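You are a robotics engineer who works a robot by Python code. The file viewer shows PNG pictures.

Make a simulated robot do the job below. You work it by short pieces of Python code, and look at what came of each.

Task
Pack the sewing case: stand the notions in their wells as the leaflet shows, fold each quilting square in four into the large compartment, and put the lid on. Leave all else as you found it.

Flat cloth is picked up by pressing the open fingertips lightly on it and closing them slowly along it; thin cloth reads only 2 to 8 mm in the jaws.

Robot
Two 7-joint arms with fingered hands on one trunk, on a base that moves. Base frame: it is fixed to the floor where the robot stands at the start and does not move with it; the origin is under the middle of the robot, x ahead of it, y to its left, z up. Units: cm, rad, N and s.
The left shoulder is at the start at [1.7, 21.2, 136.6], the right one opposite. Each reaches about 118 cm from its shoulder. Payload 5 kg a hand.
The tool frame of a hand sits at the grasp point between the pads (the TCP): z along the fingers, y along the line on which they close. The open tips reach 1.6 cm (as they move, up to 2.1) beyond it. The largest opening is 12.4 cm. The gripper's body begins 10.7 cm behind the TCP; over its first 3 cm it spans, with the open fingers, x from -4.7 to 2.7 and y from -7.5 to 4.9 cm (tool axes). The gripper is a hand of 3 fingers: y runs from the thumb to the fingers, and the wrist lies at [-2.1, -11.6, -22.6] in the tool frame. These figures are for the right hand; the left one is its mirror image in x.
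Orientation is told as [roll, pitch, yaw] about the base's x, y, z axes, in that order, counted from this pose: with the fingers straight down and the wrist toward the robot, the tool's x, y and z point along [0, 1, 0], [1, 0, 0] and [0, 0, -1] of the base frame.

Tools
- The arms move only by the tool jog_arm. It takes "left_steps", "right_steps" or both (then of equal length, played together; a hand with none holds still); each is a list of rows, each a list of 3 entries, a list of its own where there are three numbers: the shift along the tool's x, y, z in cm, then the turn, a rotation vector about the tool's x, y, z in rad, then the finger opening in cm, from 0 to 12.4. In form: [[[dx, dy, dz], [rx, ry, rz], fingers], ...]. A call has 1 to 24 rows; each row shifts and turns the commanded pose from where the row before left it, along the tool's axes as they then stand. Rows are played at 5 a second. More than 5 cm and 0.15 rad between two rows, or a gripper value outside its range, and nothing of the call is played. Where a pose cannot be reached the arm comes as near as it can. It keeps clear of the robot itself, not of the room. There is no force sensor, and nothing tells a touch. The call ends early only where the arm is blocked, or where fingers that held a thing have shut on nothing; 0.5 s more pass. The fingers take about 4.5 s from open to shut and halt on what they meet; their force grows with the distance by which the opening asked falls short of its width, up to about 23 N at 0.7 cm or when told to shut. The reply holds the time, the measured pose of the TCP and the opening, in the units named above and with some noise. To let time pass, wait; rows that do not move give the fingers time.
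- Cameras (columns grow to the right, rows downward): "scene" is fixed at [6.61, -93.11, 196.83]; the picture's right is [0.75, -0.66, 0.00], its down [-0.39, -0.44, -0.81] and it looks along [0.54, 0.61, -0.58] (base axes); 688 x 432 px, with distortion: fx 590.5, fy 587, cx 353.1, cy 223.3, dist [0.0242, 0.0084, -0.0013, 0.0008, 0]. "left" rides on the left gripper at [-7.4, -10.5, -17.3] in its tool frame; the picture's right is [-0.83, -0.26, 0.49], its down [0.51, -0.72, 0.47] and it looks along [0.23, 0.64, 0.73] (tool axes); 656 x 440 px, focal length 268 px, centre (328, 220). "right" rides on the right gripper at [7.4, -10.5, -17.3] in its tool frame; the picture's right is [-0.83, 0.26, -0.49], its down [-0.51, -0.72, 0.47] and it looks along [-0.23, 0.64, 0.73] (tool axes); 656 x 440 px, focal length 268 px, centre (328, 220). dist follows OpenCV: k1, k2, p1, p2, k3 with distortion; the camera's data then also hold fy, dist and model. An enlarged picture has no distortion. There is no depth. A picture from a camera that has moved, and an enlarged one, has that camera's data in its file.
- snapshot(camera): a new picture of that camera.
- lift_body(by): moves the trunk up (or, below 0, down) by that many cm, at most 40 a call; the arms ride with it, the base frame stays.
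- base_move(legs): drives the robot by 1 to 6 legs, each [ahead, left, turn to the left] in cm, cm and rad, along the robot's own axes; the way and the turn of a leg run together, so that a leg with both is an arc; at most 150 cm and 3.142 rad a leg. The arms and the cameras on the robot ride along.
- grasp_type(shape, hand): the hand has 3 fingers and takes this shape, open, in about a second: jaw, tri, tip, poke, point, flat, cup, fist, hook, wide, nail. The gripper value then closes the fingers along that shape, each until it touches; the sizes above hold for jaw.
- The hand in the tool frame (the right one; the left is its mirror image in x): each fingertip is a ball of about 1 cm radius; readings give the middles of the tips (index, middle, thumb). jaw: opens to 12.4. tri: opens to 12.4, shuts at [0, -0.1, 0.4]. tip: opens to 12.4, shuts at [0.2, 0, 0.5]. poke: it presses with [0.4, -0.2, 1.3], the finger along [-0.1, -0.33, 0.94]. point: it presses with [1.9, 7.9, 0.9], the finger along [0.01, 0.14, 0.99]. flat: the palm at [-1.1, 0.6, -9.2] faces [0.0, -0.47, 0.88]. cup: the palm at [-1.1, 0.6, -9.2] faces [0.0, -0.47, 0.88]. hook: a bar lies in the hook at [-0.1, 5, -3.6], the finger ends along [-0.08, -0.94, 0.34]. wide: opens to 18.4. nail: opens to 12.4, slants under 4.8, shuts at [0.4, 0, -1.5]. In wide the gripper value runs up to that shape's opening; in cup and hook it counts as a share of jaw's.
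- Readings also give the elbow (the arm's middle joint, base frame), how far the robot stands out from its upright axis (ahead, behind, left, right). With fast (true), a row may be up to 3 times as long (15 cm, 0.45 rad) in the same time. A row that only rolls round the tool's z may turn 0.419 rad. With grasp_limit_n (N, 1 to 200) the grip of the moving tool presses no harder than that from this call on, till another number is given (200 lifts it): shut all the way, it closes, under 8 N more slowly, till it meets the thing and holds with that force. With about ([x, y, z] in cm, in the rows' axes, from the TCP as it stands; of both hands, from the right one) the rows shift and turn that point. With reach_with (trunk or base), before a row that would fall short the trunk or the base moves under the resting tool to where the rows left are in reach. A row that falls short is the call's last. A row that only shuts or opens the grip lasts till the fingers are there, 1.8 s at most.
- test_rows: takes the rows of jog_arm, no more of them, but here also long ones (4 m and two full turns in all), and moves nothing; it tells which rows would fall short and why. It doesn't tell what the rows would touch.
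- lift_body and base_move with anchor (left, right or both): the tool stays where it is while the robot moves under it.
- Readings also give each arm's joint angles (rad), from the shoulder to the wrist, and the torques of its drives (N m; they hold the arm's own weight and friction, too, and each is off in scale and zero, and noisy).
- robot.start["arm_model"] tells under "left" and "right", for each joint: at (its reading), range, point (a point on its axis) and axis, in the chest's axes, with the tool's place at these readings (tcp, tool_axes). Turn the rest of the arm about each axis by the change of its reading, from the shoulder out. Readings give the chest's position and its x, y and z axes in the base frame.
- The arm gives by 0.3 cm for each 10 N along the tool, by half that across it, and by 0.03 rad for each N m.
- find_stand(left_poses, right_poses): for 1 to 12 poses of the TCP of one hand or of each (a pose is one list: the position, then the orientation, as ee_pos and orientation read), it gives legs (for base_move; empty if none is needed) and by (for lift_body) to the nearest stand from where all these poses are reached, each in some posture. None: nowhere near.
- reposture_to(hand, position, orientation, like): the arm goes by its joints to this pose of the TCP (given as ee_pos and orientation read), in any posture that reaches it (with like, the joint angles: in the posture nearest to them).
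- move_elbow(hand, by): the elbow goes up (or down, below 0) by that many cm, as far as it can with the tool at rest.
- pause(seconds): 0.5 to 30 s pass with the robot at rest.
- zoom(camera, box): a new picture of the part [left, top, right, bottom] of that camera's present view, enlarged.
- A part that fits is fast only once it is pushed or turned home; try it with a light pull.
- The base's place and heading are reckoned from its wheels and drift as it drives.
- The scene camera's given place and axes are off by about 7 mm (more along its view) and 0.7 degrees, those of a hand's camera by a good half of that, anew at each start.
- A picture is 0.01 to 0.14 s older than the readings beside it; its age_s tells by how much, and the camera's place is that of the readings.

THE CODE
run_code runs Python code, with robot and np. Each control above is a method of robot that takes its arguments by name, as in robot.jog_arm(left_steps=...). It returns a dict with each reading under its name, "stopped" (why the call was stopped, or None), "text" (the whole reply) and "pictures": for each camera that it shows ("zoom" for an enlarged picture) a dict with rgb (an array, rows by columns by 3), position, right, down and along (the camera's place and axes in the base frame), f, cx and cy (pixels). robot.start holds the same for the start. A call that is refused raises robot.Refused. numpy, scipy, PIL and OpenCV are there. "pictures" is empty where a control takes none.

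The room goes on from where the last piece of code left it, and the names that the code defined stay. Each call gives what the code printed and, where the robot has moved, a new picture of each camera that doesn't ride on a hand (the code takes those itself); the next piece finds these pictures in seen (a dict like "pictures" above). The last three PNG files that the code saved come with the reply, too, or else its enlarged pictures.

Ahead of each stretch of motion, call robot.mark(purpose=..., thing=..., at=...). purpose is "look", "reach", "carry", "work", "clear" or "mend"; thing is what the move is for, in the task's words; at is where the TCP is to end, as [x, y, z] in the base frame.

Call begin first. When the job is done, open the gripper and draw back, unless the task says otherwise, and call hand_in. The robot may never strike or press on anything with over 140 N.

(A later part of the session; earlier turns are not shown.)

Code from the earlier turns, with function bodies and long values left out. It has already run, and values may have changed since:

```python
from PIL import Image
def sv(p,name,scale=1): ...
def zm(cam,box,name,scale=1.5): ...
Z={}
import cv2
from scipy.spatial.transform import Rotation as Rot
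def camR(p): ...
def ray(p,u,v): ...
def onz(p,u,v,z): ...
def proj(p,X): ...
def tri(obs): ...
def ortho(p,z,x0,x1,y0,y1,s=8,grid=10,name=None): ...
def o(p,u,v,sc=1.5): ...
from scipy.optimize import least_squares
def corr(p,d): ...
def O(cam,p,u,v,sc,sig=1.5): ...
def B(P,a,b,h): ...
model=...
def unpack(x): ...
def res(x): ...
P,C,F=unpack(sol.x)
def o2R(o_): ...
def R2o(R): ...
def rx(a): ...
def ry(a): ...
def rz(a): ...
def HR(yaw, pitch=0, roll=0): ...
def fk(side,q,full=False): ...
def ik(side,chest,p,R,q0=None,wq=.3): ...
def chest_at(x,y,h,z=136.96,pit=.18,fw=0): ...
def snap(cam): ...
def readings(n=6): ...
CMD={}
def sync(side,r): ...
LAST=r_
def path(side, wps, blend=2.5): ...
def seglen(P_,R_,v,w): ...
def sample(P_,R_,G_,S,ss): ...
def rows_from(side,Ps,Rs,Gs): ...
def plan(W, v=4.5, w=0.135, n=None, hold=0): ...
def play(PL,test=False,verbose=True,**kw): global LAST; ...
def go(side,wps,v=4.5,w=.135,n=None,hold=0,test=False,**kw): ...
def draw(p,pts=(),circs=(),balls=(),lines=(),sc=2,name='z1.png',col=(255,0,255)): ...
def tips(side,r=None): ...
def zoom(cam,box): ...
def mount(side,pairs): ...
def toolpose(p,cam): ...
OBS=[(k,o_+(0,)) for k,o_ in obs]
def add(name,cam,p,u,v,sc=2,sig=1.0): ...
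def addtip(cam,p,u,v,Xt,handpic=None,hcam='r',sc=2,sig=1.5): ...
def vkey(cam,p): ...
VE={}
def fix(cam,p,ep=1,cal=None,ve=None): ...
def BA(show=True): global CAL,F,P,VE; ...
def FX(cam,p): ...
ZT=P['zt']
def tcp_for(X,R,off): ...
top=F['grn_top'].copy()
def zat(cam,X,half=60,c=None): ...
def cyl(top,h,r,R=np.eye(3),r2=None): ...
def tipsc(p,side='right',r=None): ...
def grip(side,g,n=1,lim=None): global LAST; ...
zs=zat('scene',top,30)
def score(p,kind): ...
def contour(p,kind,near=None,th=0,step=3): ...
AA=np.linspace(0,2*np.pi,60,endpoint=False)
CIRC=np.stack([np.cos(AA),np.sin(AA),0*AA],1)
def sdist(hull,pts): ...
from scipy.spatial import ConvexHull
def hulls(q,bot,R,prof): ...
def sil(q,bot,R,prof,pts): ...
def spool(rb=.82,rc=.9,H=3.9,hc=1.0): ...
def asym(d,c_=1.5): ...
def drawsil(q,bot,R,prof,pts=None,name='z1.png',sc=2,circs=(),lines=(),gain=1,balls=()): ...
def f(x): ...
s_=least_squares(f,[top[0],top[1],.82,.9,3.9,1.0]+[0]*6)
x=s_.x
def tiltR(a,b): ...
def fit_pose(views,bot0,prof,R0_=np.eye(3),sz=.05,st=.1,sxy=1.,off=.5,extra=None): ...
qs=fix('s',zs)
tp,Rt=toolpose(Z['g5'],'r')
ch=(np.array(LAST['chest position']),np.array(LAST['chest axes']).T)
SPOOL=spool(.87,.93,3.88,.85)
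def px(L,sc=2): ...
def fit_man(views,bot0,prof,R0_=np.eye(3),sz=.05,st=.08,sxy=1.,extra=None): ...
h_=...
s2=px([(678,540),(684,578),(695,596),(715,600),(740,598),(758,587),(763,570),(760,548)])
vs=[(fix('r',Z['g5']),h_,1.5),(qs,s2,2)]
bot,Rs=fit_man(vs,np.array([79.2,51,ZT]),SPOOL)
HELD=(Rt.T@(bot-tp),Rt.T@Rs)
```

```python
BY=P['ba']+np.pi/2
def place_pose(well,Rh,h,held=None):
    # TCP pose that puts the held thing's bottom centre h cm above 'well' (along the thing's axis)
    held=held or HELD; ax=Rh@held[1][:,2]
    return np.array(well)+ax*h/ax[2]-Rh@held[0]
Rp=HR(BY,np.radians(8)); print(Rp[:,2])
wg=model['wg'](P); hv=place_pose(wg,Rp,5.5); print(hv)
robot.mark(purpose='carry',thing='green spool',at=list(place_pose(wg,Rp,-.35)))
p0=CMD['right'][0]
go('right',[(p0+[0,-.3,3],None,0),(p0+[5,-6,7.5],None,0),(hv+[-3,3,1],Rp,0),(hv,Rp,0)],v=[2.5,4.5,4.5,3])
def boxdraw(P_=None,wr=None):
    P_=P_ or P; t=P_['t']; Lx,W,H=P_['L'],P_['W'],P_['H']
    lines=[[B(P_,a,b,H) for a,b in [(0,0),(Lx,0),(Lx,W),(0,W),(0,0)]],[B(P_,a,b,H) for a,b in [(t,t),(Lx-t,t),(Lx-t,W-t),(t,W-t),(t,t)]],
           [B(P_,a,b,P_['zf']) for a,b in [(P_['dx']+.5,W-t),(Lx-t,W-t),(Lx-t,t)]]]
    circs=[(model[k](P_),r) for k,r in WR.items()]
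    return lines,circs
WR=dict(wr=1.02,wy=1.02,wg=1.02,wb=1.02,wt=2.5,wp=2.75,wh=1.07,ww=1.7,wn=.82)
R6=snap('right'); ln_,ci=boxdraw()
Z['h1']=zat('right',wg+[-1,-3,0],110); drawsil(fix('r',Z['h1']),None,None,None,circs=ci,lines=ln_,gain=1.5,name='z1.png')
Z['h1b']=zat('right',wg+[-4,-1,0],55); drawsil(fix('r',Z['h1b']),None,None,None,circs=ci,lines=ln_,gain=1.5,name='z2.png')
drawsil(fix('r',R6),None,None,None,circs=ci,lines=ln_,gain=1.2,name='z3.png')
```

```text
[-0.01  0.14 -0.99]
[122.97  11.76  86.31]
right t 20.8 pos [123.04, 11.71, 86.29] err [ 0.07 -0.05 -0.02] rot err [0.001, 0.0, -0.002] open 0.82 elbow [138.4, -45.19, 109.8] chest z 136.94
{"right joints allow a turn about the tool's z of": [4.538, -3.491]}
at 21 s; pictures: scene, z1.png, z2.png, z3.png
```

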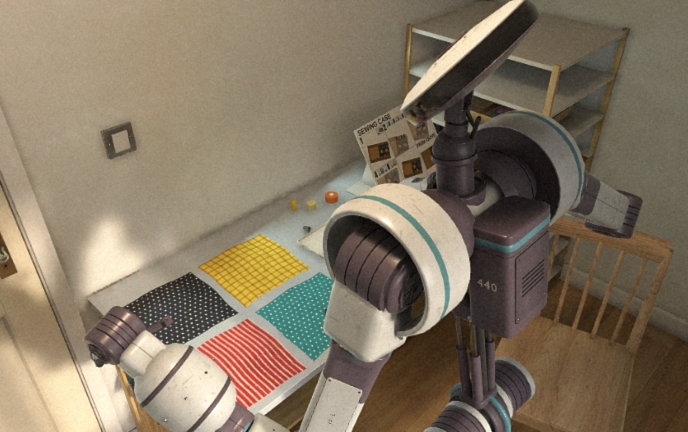

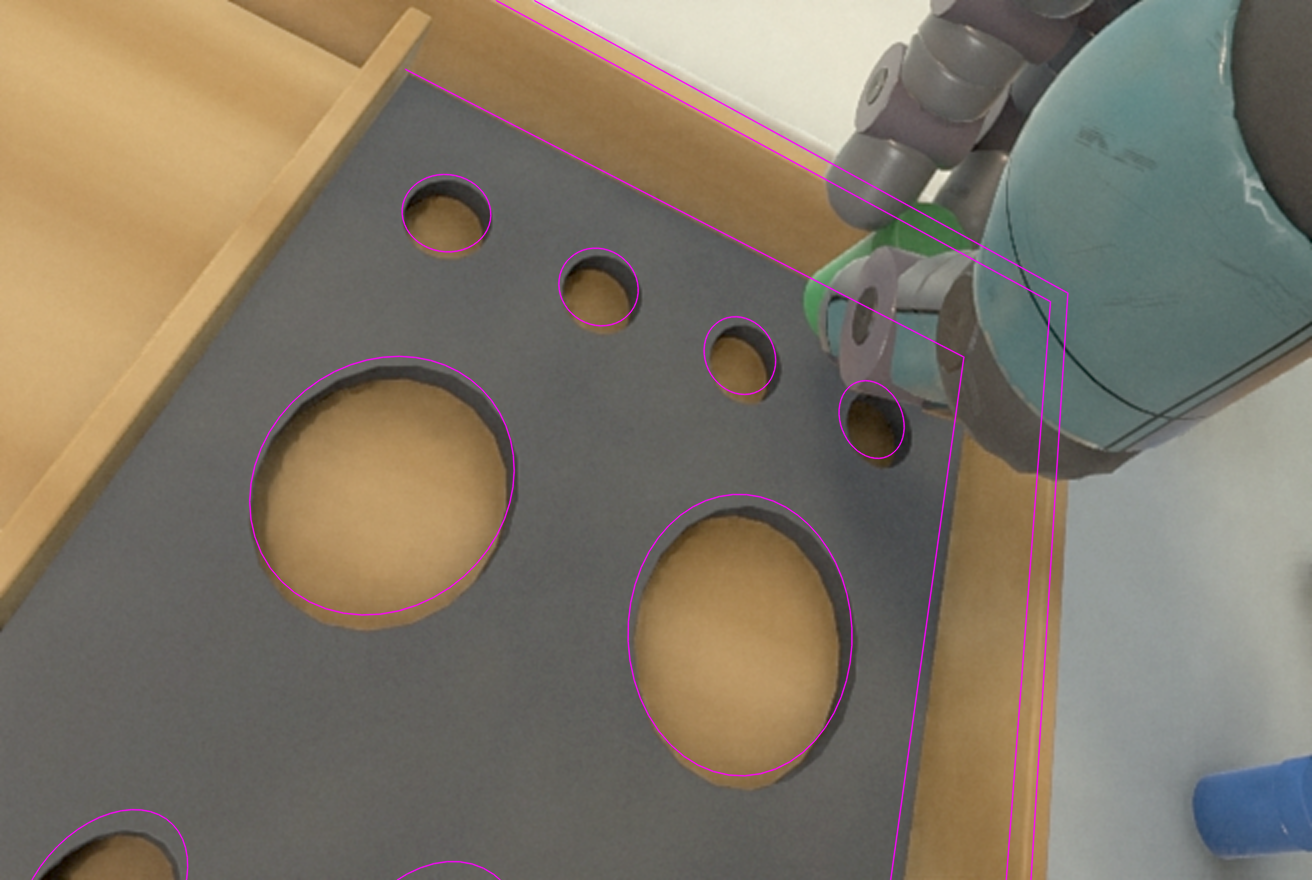

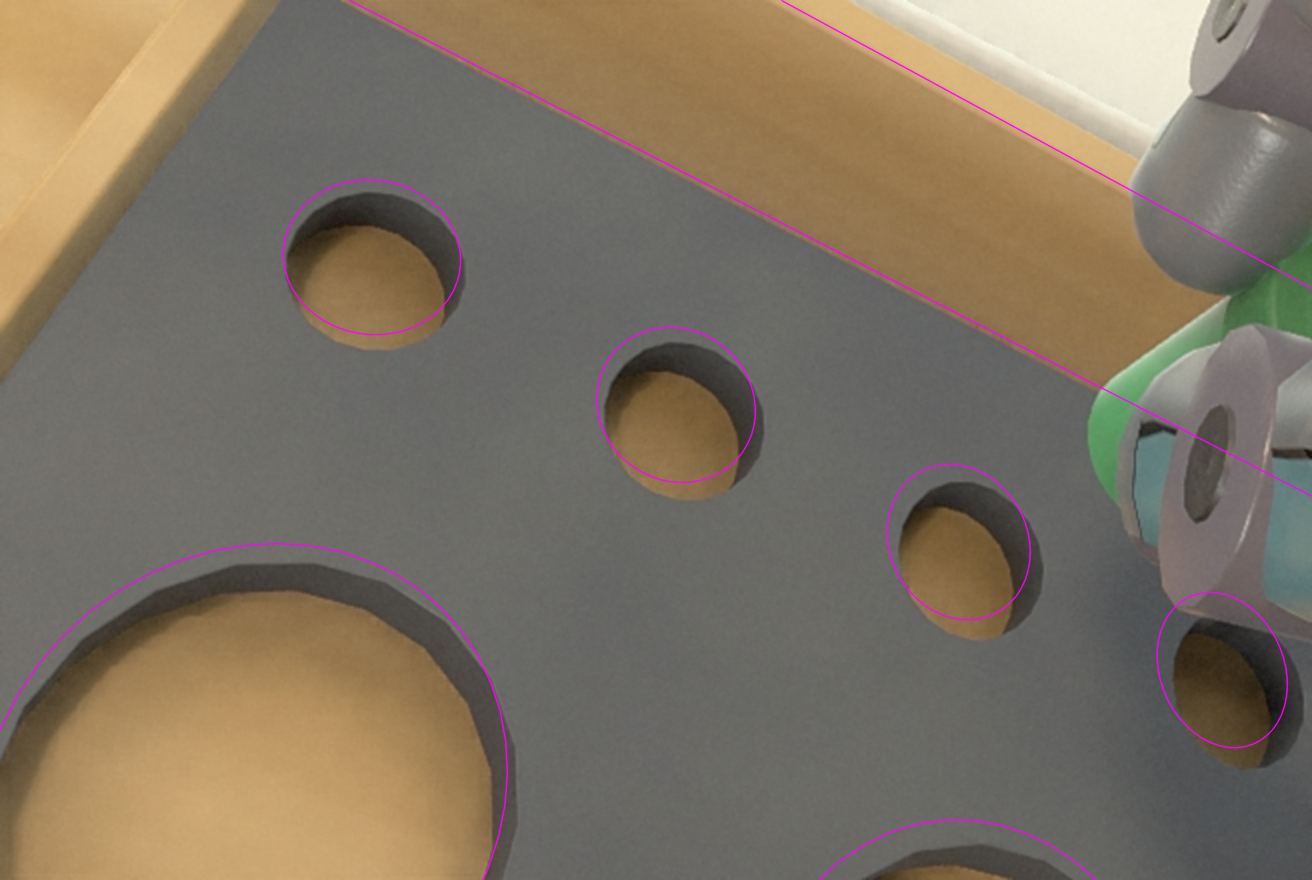

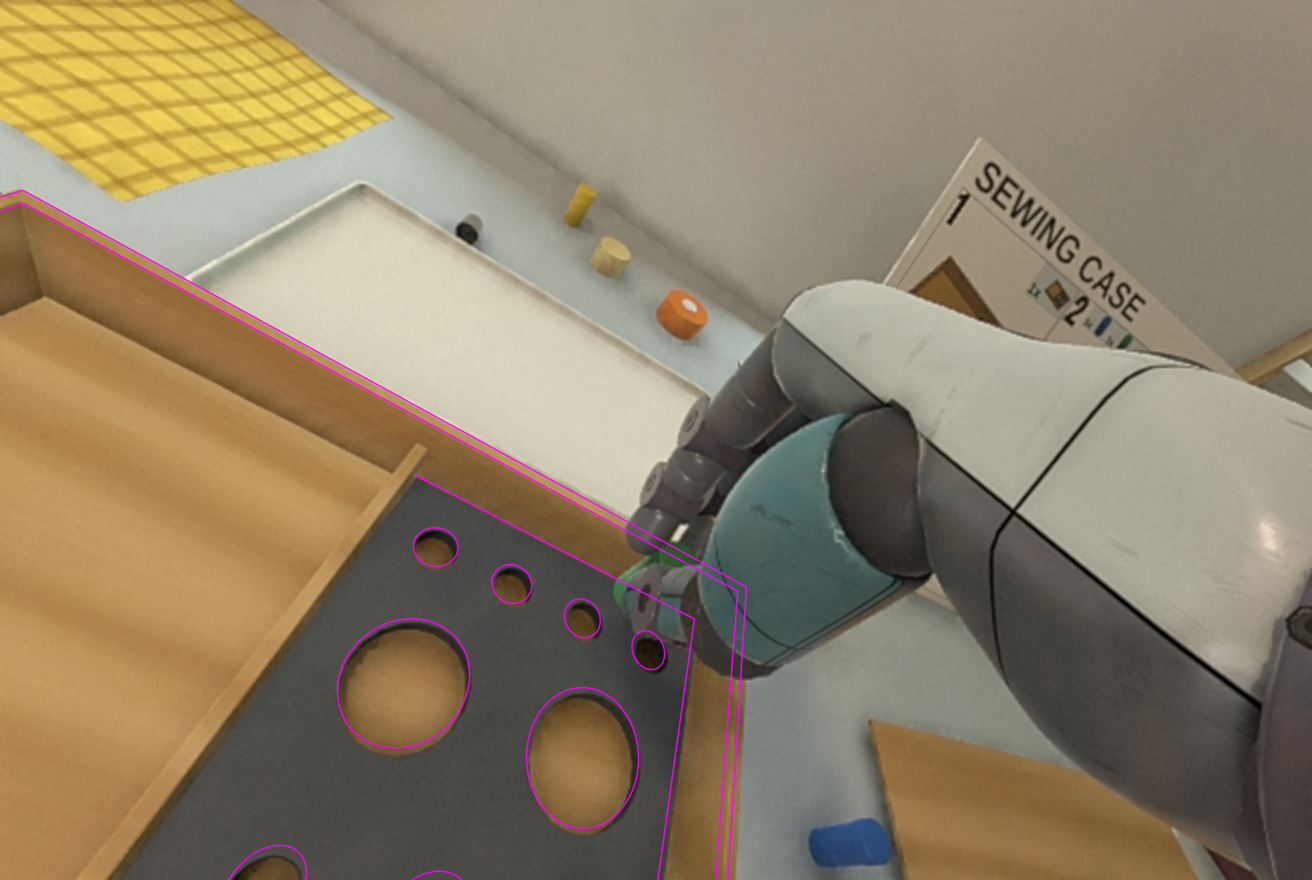

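```python
from scipy.ndimage import map_coordinates, gaussian_filter
def rim(q,c0,r0,rng=.5,arc=None,th=.10):
    a=np.log(gaussian_filter(np.asarray(q['rgb']).astype(float),(.8,.8,0))+6); h,w_=a.shape[:2]
    rs=np.arange(r0+rng,r0-rng,-.01); pts=[]
    for an in np.linspace(0,2*np.pi,72,endpoint=False):
        X=c0+np.outer(rs,[np.cos(an),np.sin(an),0]); uv=proj(q,X)
        if uv.min()<2 or uv[:,0].max()>w_-3 or uv[:,1].max()>h-3: continue
        v=np.stack([map_coordinates(a[...,k],[uv[:,1],uv[:,0]],order=1) for k in range(3)],1)
        ref=v[:8].mean(0)
        if ref[0]-ref[2]>.22 or ref[1]-ref[0]>.12 or ref[2]-ref[0]>.25: continue
        gr=np.linalg.norm(v[4:]-v[:-4],axis=1)
        pk=[i for i in range(2,len(gr)-2) if gr[i]>th and gr[i]>=gr[max(0,i-4):i+5].max()]
        if pk: pts.append(X[pk[0]+2])
    pts=np.array(pts)
    s_=least_squares(lambda x:np.linalg.norm(pts[:,:2]-x[:2],axis=1)-x[2],[c0[0],c0[1],r0],loss='cauchy',f_scale=.02)
    inl=np.abs(s_.fun)<.04
    return np.array([s_.x[0],s_.x[1],c0[2]]),s_.x[2],int(inl.sum()),pts
def addpx(name,cam,p,uv,sig=1.): OBS.append((name,(cam,p,float(uv[0]),float(uv[1]),sig,0 if cam=='s' else 1)))
for k in ['wr','wy','wg','wb','wt','wp']:
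    zz=zat('right',model[k](P),40 if k not in('wt','wp') else 55); q=fix('r',zz)
    c_,r_w,ni,pts=rim(q,model[k](P)+[.05,-.22,0],WR[k]); print(k,c_,round(r_w,3),ni,c_-model[k](P))
    if ni>20: addpx(k,'r',zz,proj(q,c_)[0],1.5)
    if k=='wg': drawsil(q,None,None,None,pts=proj(q,pts),circs=[(c_,r_w)],name='z1.png',gain=1.5)
Z['h1c']=zoom('right',[0,40,240,250]); sv(Z['h1c'],'z2.png',2)
Z['h1d']=zoom('right',[215,80,365,180]); sv(Z['h1d'],'z3.png',2)
```

```text
wr [115.36  12.31  77.04] 1.023 72 [ 0.14 -0.13  0.  ]
wy [119.49  12.69  77.04] 1.022 72 [ 0.2  -0.14  0.  ]
wg [123.61  13.06  77.04] 1.021 72 [ 0.25 -0.14  0.  ]
wb [127.74  13.43  77.04] 1.017 55 [ 0.31 -0.14  0.  ]
wt [117.69   6.64  77.04] 2.526 71 [ 0.18 -0.17  0.  ]
wp [126.14   7.41  77.04] 2.726 72 [ 0.24 -0.19  0.  ]
at 21 s; pictures: z1.png, z2.png, z3.png
```

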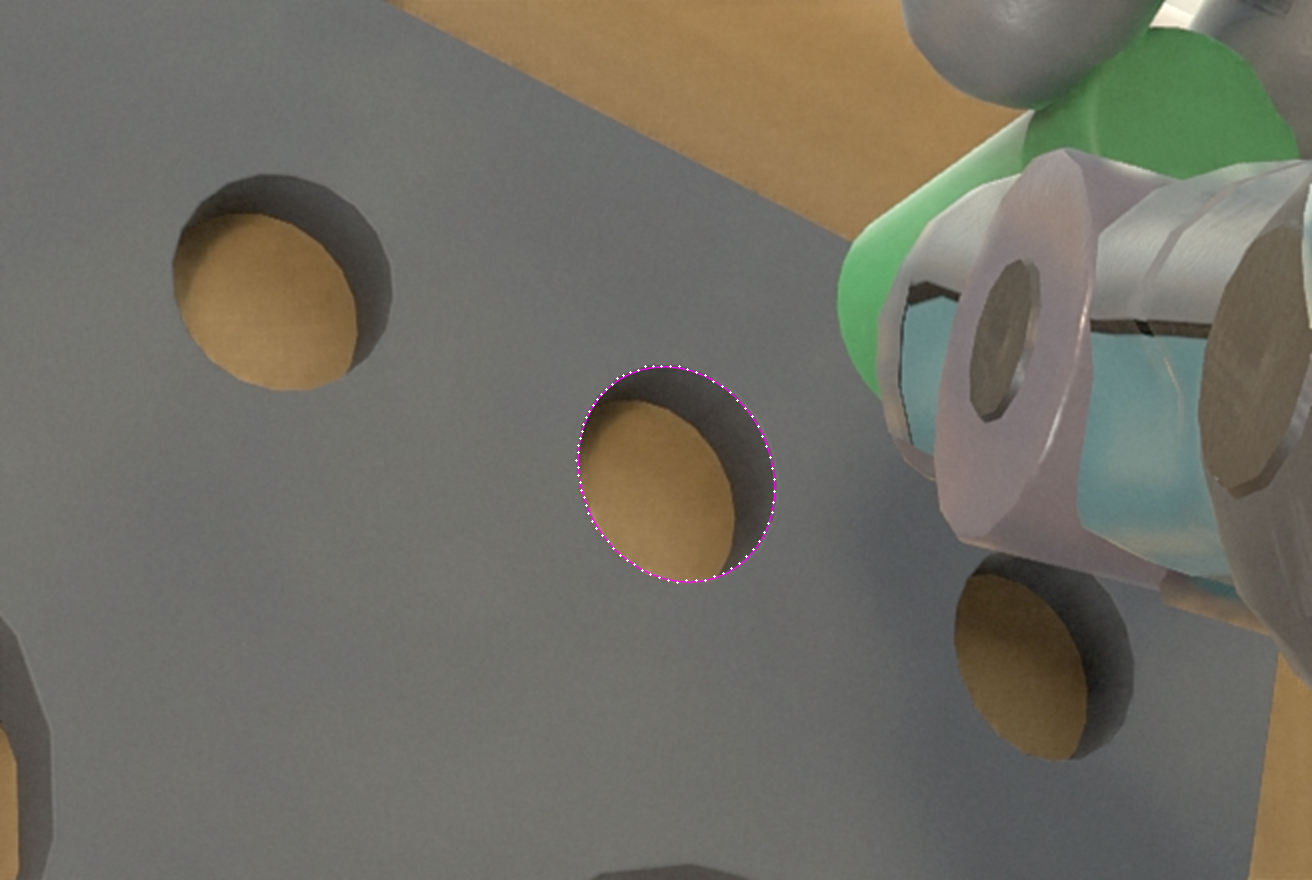

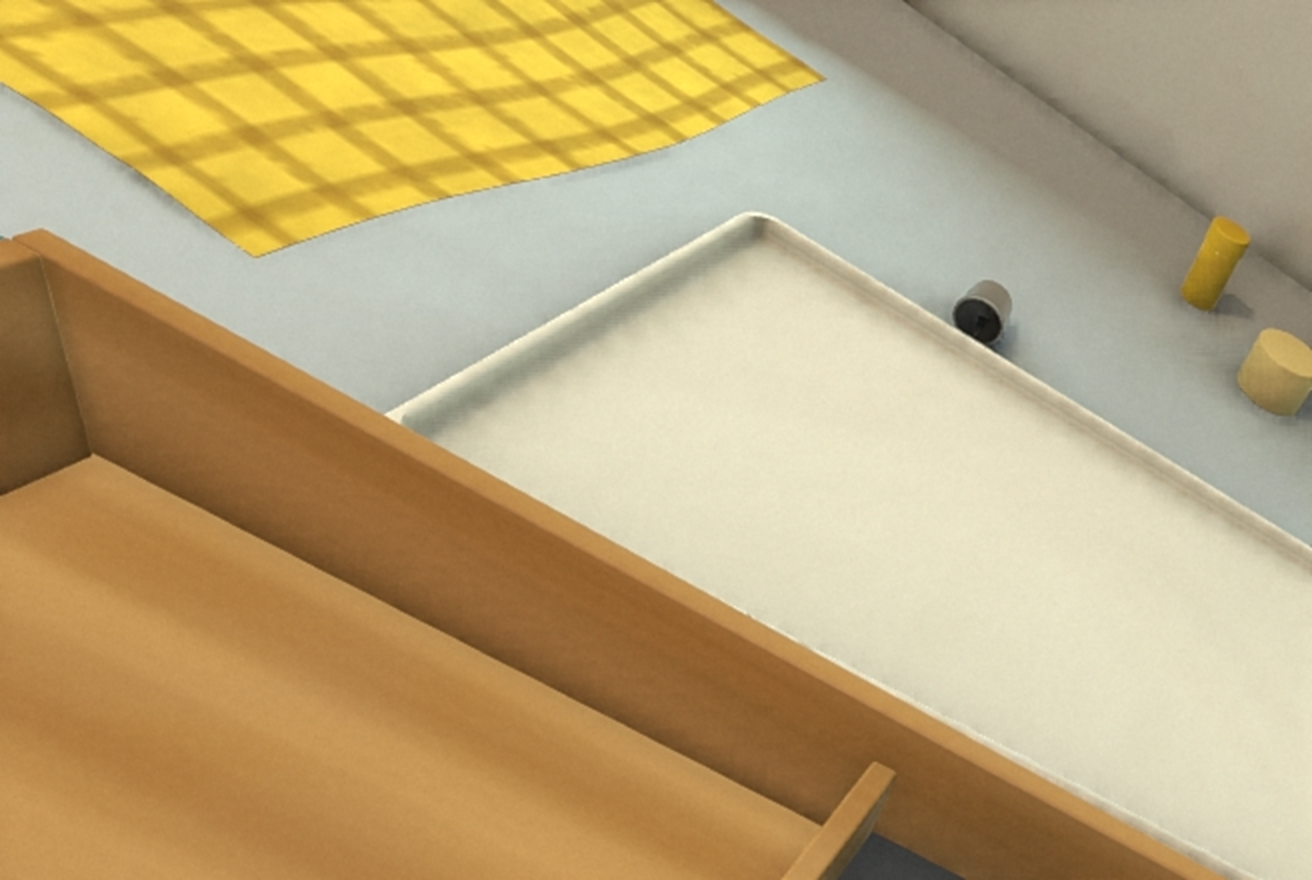

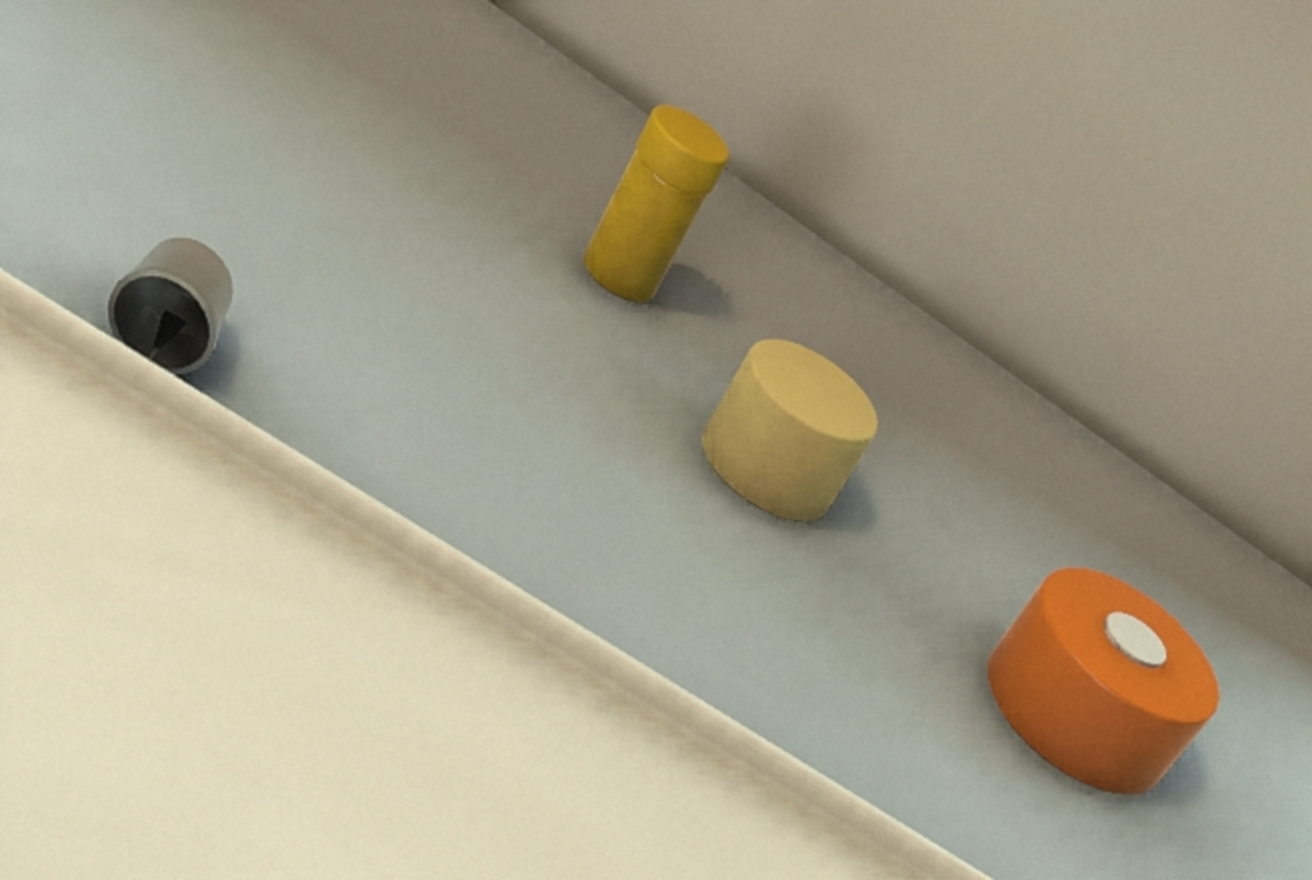

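```python
model['BLit']=lambda P:B(P,P['t'],P['W']-P['t'],P['H'])
model['BLf']=lambda P:B(P,P['t'],P['W']-P['t'],P['fl'])
for nm,u,v in [('yBR',826,79),('yFR',256,257),('BLt',42,229),('BLit',39,252),('BLf',92,455),('Dt',873,761),('Db',822,826)]: add(nm,'r',Z['h1c'],u,v,2,.8)
for nm,u,v in [('yel_top',690,135),('wax_top',814,389),('tape_btn',1137,638),('thim_o',161,322)]: add(nm,'r',Z['h1d'],u,v,2,1.2)
add('thim_o','s',Z['n'],607,654,2,1.5)
add('lidBL','r',R6,870,719,2,.6)
BA()
for k in ['wr','wy','wg','wb','wt','wp','wh','ww','wn']: print(k,model[k](P))
for k in ['yel_top','wax_top','tape_btn','thim_o','blu_top','red_top','ndl_top','grn_top']: print(k,F[k])
```

```text
{'zt': 75.606, 'bx': 96.389, 'by': -6.81, 'ba': 0.091, 'L': 35.912, 'W': 20.916, 'H': 5.587, 'zf': 1.421, 'fl': 0.689, 't': 0.536, 'dx': 17.18, 'dh': 3.975, 'w_sy': 17.336, 'w_bx': 32.869, 'w_p': 4.115, 'w_my': 11.509, 'w_px': 30.759, 'w_tx': 22.325, 'w_fy': 4.507, 'w_nx': 32.36, 'w_wx': 26.821, 'w_hx': 21.457}
s [0.38 1.09 0.13] [-0.24  0.18 -0.01]
r [-0.1  -0.21  0.3 ] [0.14 0.49 0.44]
l [-0.19  0.08 -0.45] [-0.32  0.06 -0.12]
e [-0.58 -0.42] 0.37319046367184705
l [ 33.69  -6.14 109.84] [-0.01 -0.04  0.03] [-0.03 -0.02  0.  ]
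l [ 41.83  40.58 109.86] [0.01 0.04 0.01] [0.01 0.   0.02]
r [ 57.75  -4.48 113.31] [-0.03 -0.01  0.04] [-0.03 -0.05 -0.02]
r [ 73.87  34.82 104.27] [ 0.04 -0.    0.07] [ 0.01 -0.01 -0.03]
r [ 77.13  13.56 113.31] [ 0.03 -0.02  0.  ] [ 0.01 -0.05 -0.12]
r [116.78  -1.76 101.96] [-0.06  0.08 -0.15] [-0.02  0.06  0.1 ]
rms 0.8402745968278136 [(('yFR', 'r'), 2.4), (('BLit', 'r'), 2.0), (('Db', 'r'), 11.1), (('Db', 'r'), 6.5)]
wr [115.26  12.31  77.03]
wy [119.35  12.69  77.03]
wg [123.45  13.06  77.03]
wb [127.55  13.43  77.03]
wt [117.58   6.67  77.03]
wp [125.98   7.44  77.03]
wh [117.35  -0.38  77.03]
ww [122.69   0.11  77.03]
wn [128.21   0.61  77.03]
yel_top [106.45  50.86  79.45]
wax_top [111.87  47.48  77.98]
tape_btn [120.71  46.89  78.14]
thim_o [102.4   36.87  76.55]
blu_top [140.79   9.66  79.36]
red_top [89.87 -2.44 79.54]
ndl_top [80.29 -0.17 79.48]
grn_top [79.01 51.23 79.55]
at 21 s; pictures: none, as the robot has not moved
```

```python
OBS=[(k,o_) for k,o_ in OBS if not (k=='Db' and o_[1] is Z['h1c'])]
BA()
def local(X,p,cam='r'):
    ve=VE[vkey(cam,p)]; pos=fix(cam,p)['position']
    return pos+Rot.from_rotvec(ve[3:]).as_matrix().T@(np.array(X)-pos-ve[:3])
wl=local(model['wg'](P),R6); print(wl)
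def cmderr(p,side='right'):
    tp,Rt=toolpose(p,side[0]); return tp-CMD[side][0],Rt@CMD[side][1].T
print(cmderr(R6)[0])
go('right',[(place_pose(wl,Rp,1.2),Rp,0)],v=1.5)
def heldnow(p,cam='r'):
    tp,Rt=toolpose(p,cam); return tp+Rt@HELD[0],Rt@HELD[1]
R7=snap('right'); print(cmderr(R7)[0])
for k in ['wr','wy','wt','wp']:
    zz=zat('right',model[k](P),40 if k not in('wt','wp') else 60); q=fix('r',zz); c0=local(model[k](P),R6)
    c_,r_w,ni,pts=rim(q,c0,WR[k]); print(k,c_,round(r_w,3),ni,c_-c0)
    if ni>20: addpx(k,'r',zz,proj(q,c_)[0],1.5)
z=zat('right',wl+[0,0,2],42); b_,R_=heldnow(z); print(b_)
drawsil(fix('r',z),b_,R_,SPOOL,circs=[(wl,1.02)],gain=1.5)
```

```text
{'zt': 75.61, 'bx': 96.376, 'by': -6.81, 'ba': 0.09, 'L': 35.911, 'W': 20.914, 'H': 5.583, 'zf': 1.414, 'fl': 0.65, 't': 0.523, 'dx': 17.228, 'dh': 3.955, 'w_sy': 17.343, 'w_bx': 32.875, 'w_p': 4.116, 'w_my': 11.516, 'w_px': 30.767, 'w_tx': 22.333, 'w_fy': 4.512, 'w_nx': 32.368, 'w_wx': 26.829, 'w_hx': 21.465}
s [0.37 1.1  0.14] [-0.24  0.18 -0.  ]
r [-0.1  -0.21  0.3 ] [0.14 0.48 0.45]
l [-0.19  0.08 -0.45] [-0.31  0.06 -0.12]
e [-0.59 -0.42] 0.37111386448674644
l [ 33.69  -6.14 109.84] [-0.01 -0.04  0.03] [-0.03 -0.02  0.  ]
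l [ 41.83  40.58 109.86] [0.02 0.04 0.01] [0.01 0.   0.02]
r [ 57.75  -4.48 113.31] [-0.03 -0.01  0.04] [-0.03 -0.04 -0.02]
r [ 73.87  34.82 104.27] [ 0.04 -0.    0.07] [ 0.01 -0.01 -0.03]
r [ 77.13  13.56 113.31] [ 0.03 -0.02  0.  ] [ 0.01 -0.05 -0.12]
r [116.78  -1.76 101.96] [-0.05  0.08 -0.15] [-0.02  0.06  0.1 ]
rms 0.49215819405319405 [(('yFR', 'r'), 2.4)]
[123.56  12.98  77.19]
[ 0.01 -0.05 -0.02]
right t 22.1 pos [123.17, 12.1, 82.2] err [ 0.05 -0.04  0.04] rot err [-0.001, -0.002, -0.002] open 0.8 elbow [137.2, -44.9, 108.0] chest z 136.94
{"right joints allow a turn about the tool's z of": [4.538, -3.491]}
[ 0.02 -0.03  0.05]
wr [115.34  12.2   77.18] 1.018 72 [-0.02 -0.05  0.  ]
wy [119.44  12.57  77.18] 1.016 72 [-0.02 -0.05  0.  ]
wt [117.66   6.57  77.18] 2.51 71 [-0.01 -0.04  0.  ]
wp [126.05   7.31  77.19] 2.706 70 [-0.03 -0.04  0.  ]
[123.6   12.78  78.44]
at 22 s; pictures: scene, z1.png
```

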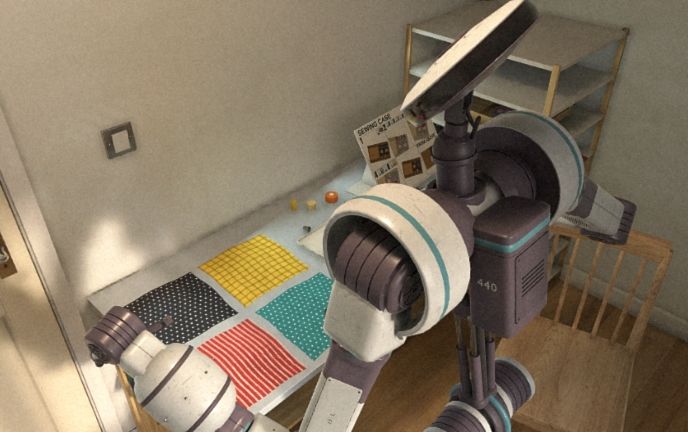

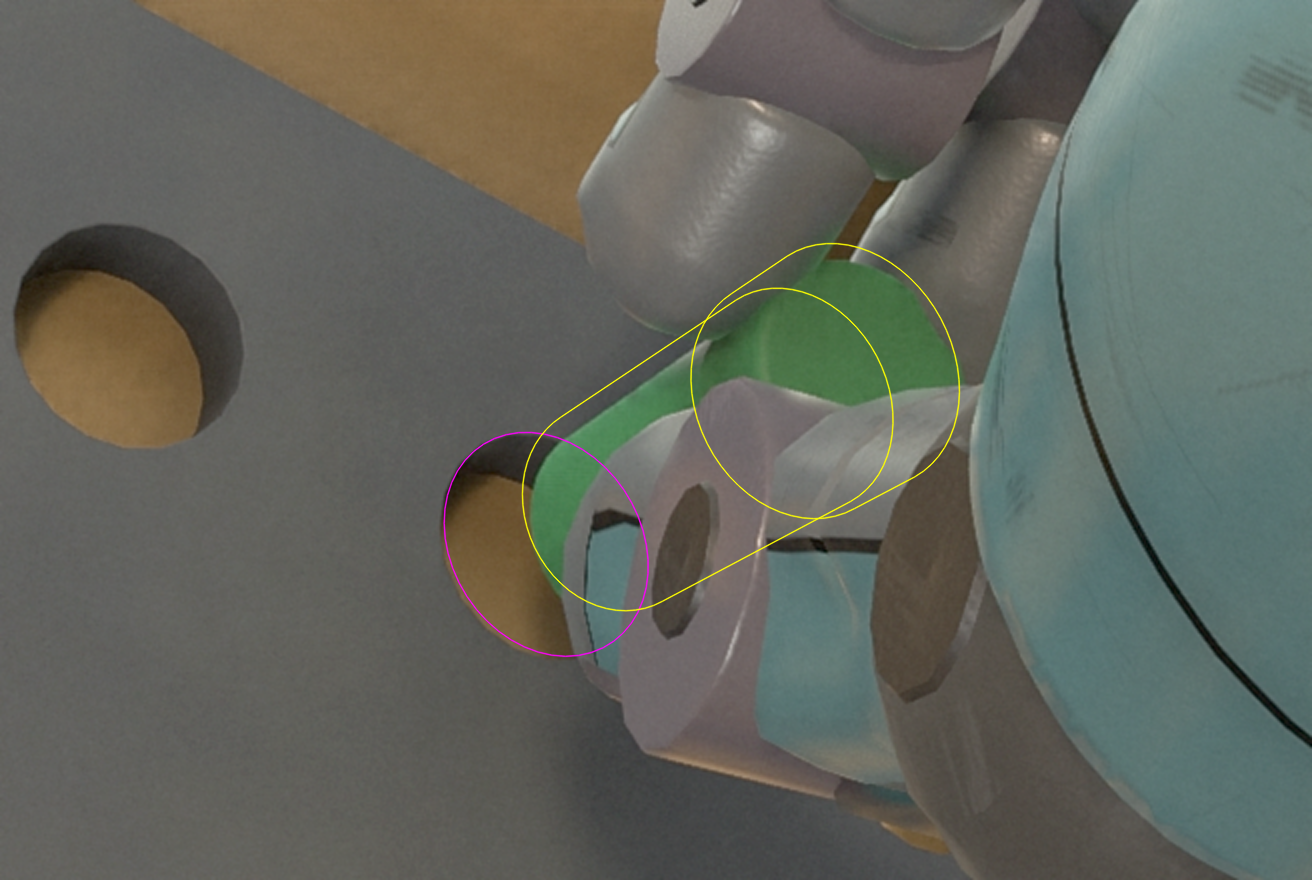

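```python
def refit_held(z,pts,prof,cam='r',st=.04,sz=.04):
    global HELD
    b0,R0_=heldnow(z,cam); q=fix(cam,z)
    b_,R_=fit_man([(q,px(pts),1.5)],b0,prof,R0_,sz=sz,st=st)
    tp,Rt=toolpose(z,cam); HELD=(Rt.T@(b_-tp),Rt.T@R_); print('held',HELD[0],np.round(HELD[1][:,2],3).tolist()); return b_,R_
b_,R_=refit_held(z,[(700,343),(650,378),(600,412),(560,441),(540,470),(531,505),(534,545),(548,580),(560,597),(835,261),(870,266),(905,288),(935,322),(952,362),(955,385)],SPOOL)
BA()
wl=local(model['wg'](P),R7); print(wl,b_)
drawsil(fix('r',z),b_,R_,SPOOL,circs=[(wl,1.02)],gain=1.5)
print(LAST['right_fingertips'])
```

```text
rms 0.4117801841522159
held [-0.64 -0.03  3.81] [0.027, -0.002, -1.0]
{'zt': 75.614, 'bx': 96.39, 'by': -6.84, 'ba': 0.09, 'L': 35.942, 'W': 20.926, 'H': 5.591, 'zf': 1.421, 'fl': 0.653, 't': 0.523, 'dx': 17.241, 'dh': 3.963, 'w_sy': 17.353, 'w_bx': 32.905, 'w_p': 4.121, 'w_my': 11.517, 'w_px': 30.797, 'w_tx': 22.349, 'w_fy': 4.513, 'w_nx': 32.394, 'w_wx': 26.851, 'w_hx': 21.483}
s [0.36 1.08 0.04] [-0.23  0.19 -0.01]
r [-0.1  -0.21  0.3 ] [0.14 0.49 0.45]
l [-0.21  0.08 -0.47] [-0.31  0.06 -0.11]
e [-0.59 -0.44] 0.3544803157970393
l [ 33.69  -6.14 109.84] [-0.01 -0.05  0.03] [-0.03 -0.02 -0.  ]
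l [ 41.83  40.58 109.86] [0.02 0.05 0.01] [ 0.01 -0.    0.03]
r [ 57.75  -4.48 113.31] [-0.03 -0.01  0.06] [-0.03 -0.05 -0.02]
r [ 73.87  34.82 104.27] [ 0.06 -0.01  0.09] [ 0.01 -0.01 -0.04]
r [ 77.13  13.56 113.31] [ 0.04 -0.04  0.03] [ 0.01 -0.05 -0.14]
r [116.78  -1.76 101.96] [-0.03  0.04 -0.11] [-0.03  0.05  0.09]
r [116.91  -1.33  97.89] [-0.05  0.05 -0.08] [-0.    0.01  0.02]
rms 0.4856350370430284 [(('yFR', 'r'), 2.4)]
[123.55  12.98  77.12] [123.73  12.66  78.43]
[[0.76, 0.85, 0.52], [-1.52, 1.38, 0.54], [0.01, -1.63, 0.35]]
at 22 s; pictures: z1.png
```

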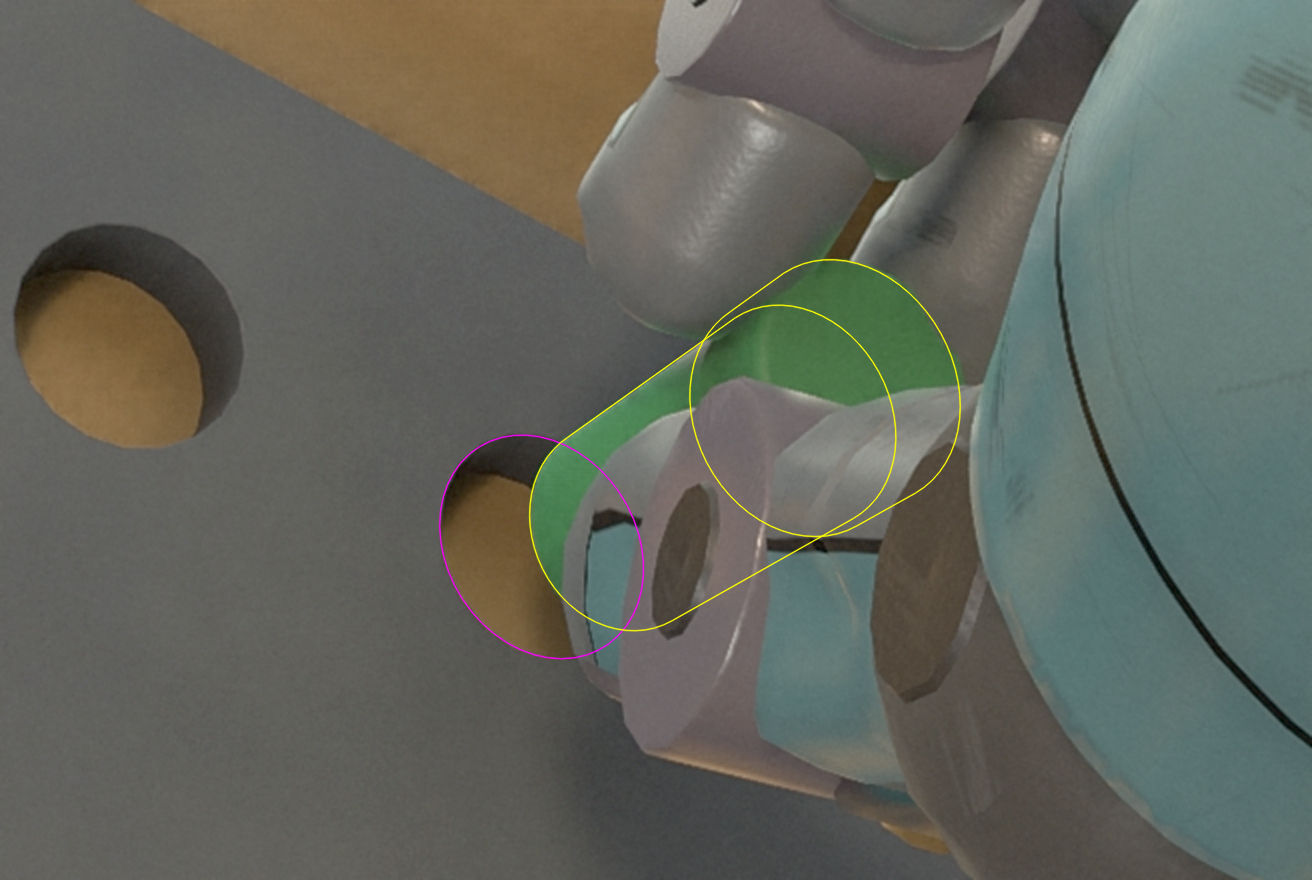

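```python
e=cmderr(R7)[0]
go('right',[(place_pose(wl,Rp,.5)-e,Rp,0),(place_pose(wl,Rp,-.4)-e,Rp,0)],v=.45)
z=zat('right',wl+[0,0,2],42); b_,R_=heldnow(z); print(b_-wl,LAST['right_fingertips'])
drawsil(fix('r',z),b_,R_,SPOOL,circs=[(wl,1.02)],gain=1.5)
z2=zat('right',wl+[0,2,4],80); drawsil(fix('r',z2),None,None,None,lines=boxdraw()[0],gain=1.5,name='z2.png')
```

```text
right t 23.3 pos [123.04, 12.5, 81.19] err [ 0.09 -0.01  0.75] rot err [0.015, -0.007, -0.004] open 0.75 elbow [136.51, -44.81, 107.12] chest z 136.97
{"right joints allow a turn about the tool's z of": [4.538, -3.491]}
[0.05 0.11 0.34] [[0.76, 0.85, 0.52], [-1.58, 1.34, 0.43], [-0.03, -1.75, 0.26]]
at 23 s; pictures: scene, z1.png, z2.png
```

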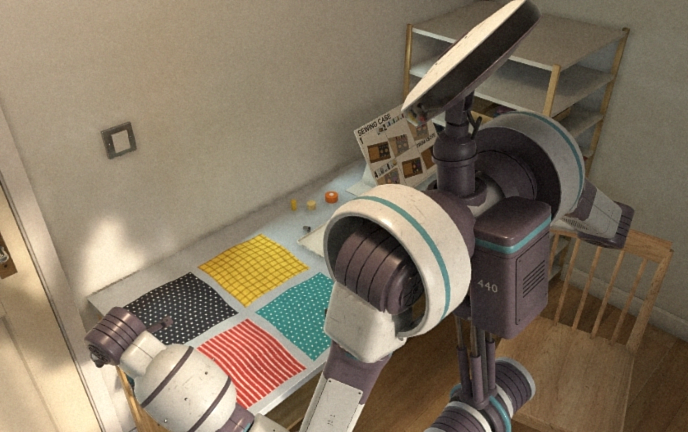

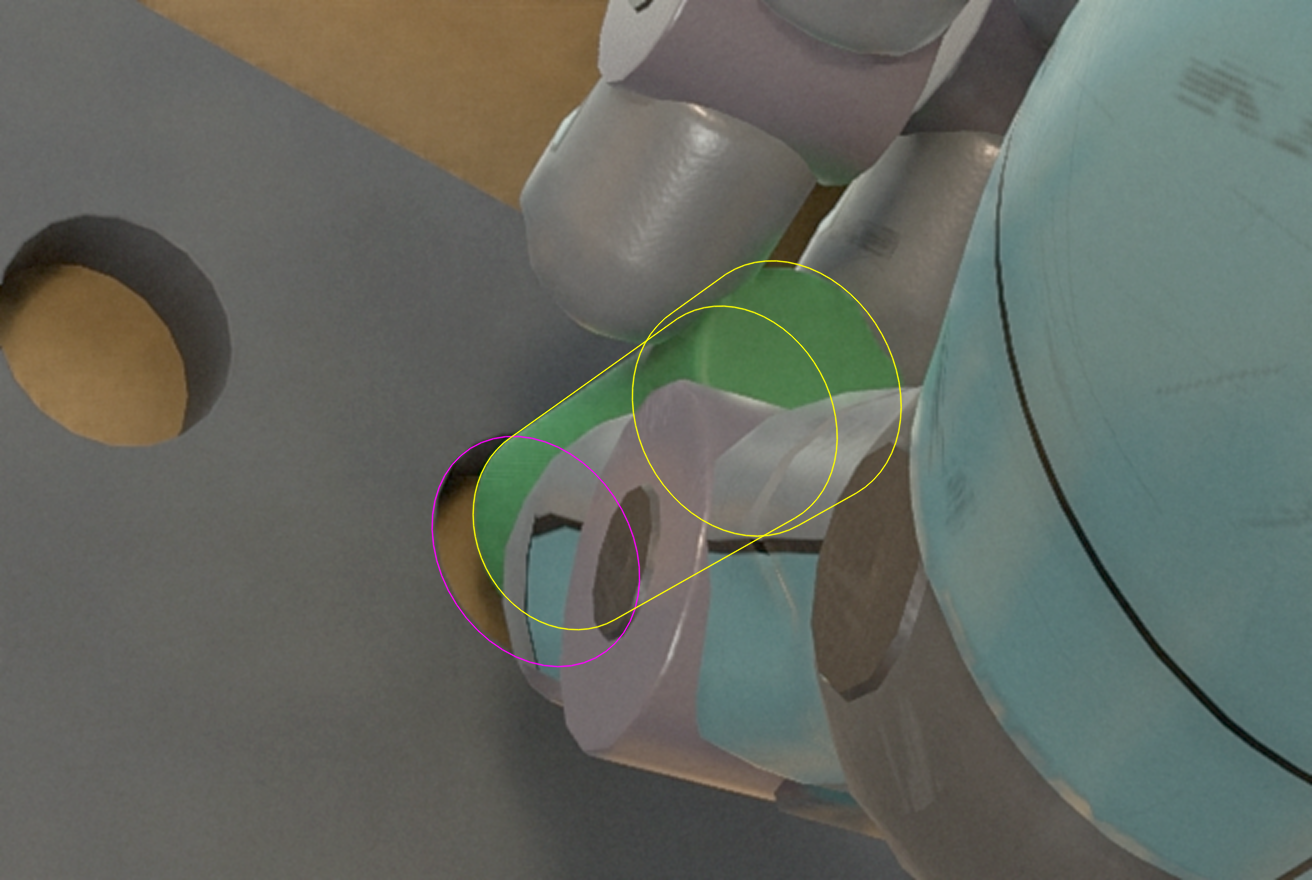

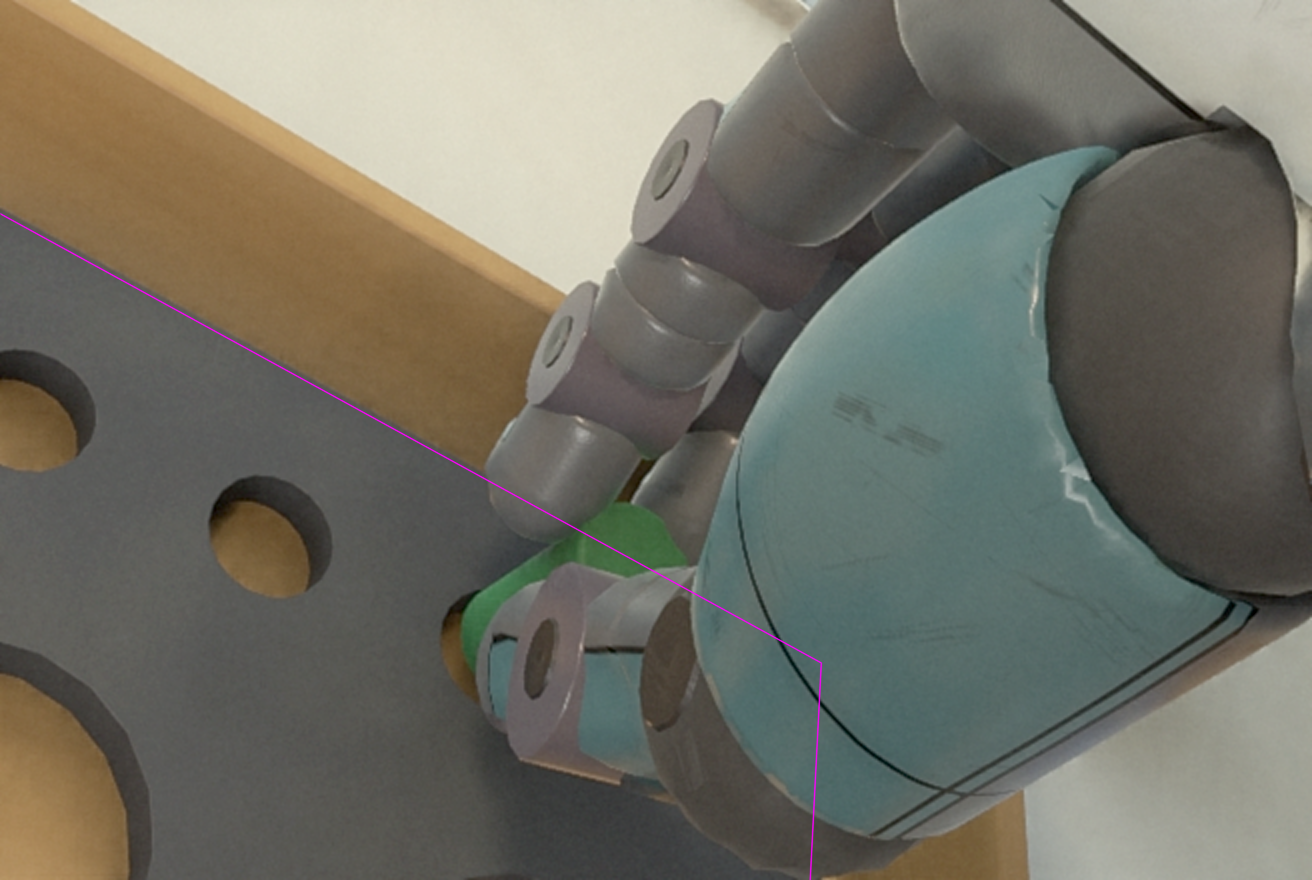

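```python
print(LAST['text'])
z3=zat('right',wl,37); drawsil(fix('r',z3),None,None,None,gain=1.6,name='z1.png')
R8=snap('right')
for k in ['wr','wy','wt','wp']:
    zz=zat('right',model[k](P),40 if k not in('wt','wp') else 60); q=fix('r',zz); c0=local(model[k](P),R7)
    c_,r_w,ni,pts=rim(q,c0,WR[k]); print(k,c_,round(r_w,3),ni,c_-c0)
ch=(np.array(LAST['chest position']),np.array(LAST['chest axes']).T)
a,b,pts,axs=fk('right',LAST['right_joint angles'],True)
print('dtau per N up',[round(float(np.dot(np.cross(a-pts[i],ch[1].T@[0,0,1]),axs[i]))/100,3) for i in range(7)])
```

```text
t: 23.3
left_ee_pos: [25.67, 3.65, 92.54]
left_orientation: [-0.007, -0.005, 1.653]
left_opening: 12.35
left_shape: jaw
left_fingertips: [[-0.97, 7.04, 0.38], [1.65, 7.11, 0.54], [-0.02, -7.22, 0.25]]
left_joint angles: [0.229, 0.248, 0.531, 2.07, 0.487, -1.618, -0.319]
left_joint torques: [12.24, 18.75, 4.56, 11.68, 0.69, 0.91, 0.01]
left_elbow: [42.8, -40.39, 90.9]
right_ee_pos: [123.04, 12.5, 81.19]
right_orientation: [-0.008, -0.154, 1.66]
right_opening: 0.75
right_shape: jaw
right_fingertips: [[0.76, 0.85, 0.52], [-1.58, 1.34, 0.43], [-0.03, -1.75, 0.26]]
right_joint angles: [-0.18, 0.883, 0.089, 1.911, 0.623, -0.724, 0.312]
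right_joint torques: [3.17, 24.9, 10.06, 6.36, 0.54, -0.7, 0.37]
right_elbow: [136.51, -44.81, 107.12]
right joints allow a turn about the tool's z of: [4.538, -3.491]
trunk travel left (down, up): [-54.9, 1.5]
robot x, y, heading: [77.89, -44.79, 1.665]
stands out: [62.0, 26.0, 56.0, 67.0]
chest position: [77.88, -44.82, 136.97]
chest axes: [[-0.0855, 0.9804, -0.1776], [-0.9962, -0.0871, -0.0009], [-0.0163, 0.1768, 0.9841]]
wr [115.35  12.26  77.12] 1.023 72 [0.   0.02 0.  ]
wy [119.46  12.63  77.12] 1.021 72 [0.01 0.02 0.  ]
wt [117.67   6.61  77.12] 2.519 71 [0.01 0.02 0.  ]
wp [126.1    7.37  77.12] 2.717 69 [0.02 0.02 0.  ]
dtau per N up [0.512, 0.27, 0.46, 0.385, -0.011, 0.146, 0.015]
at 23 s; pictures: z1.png
```

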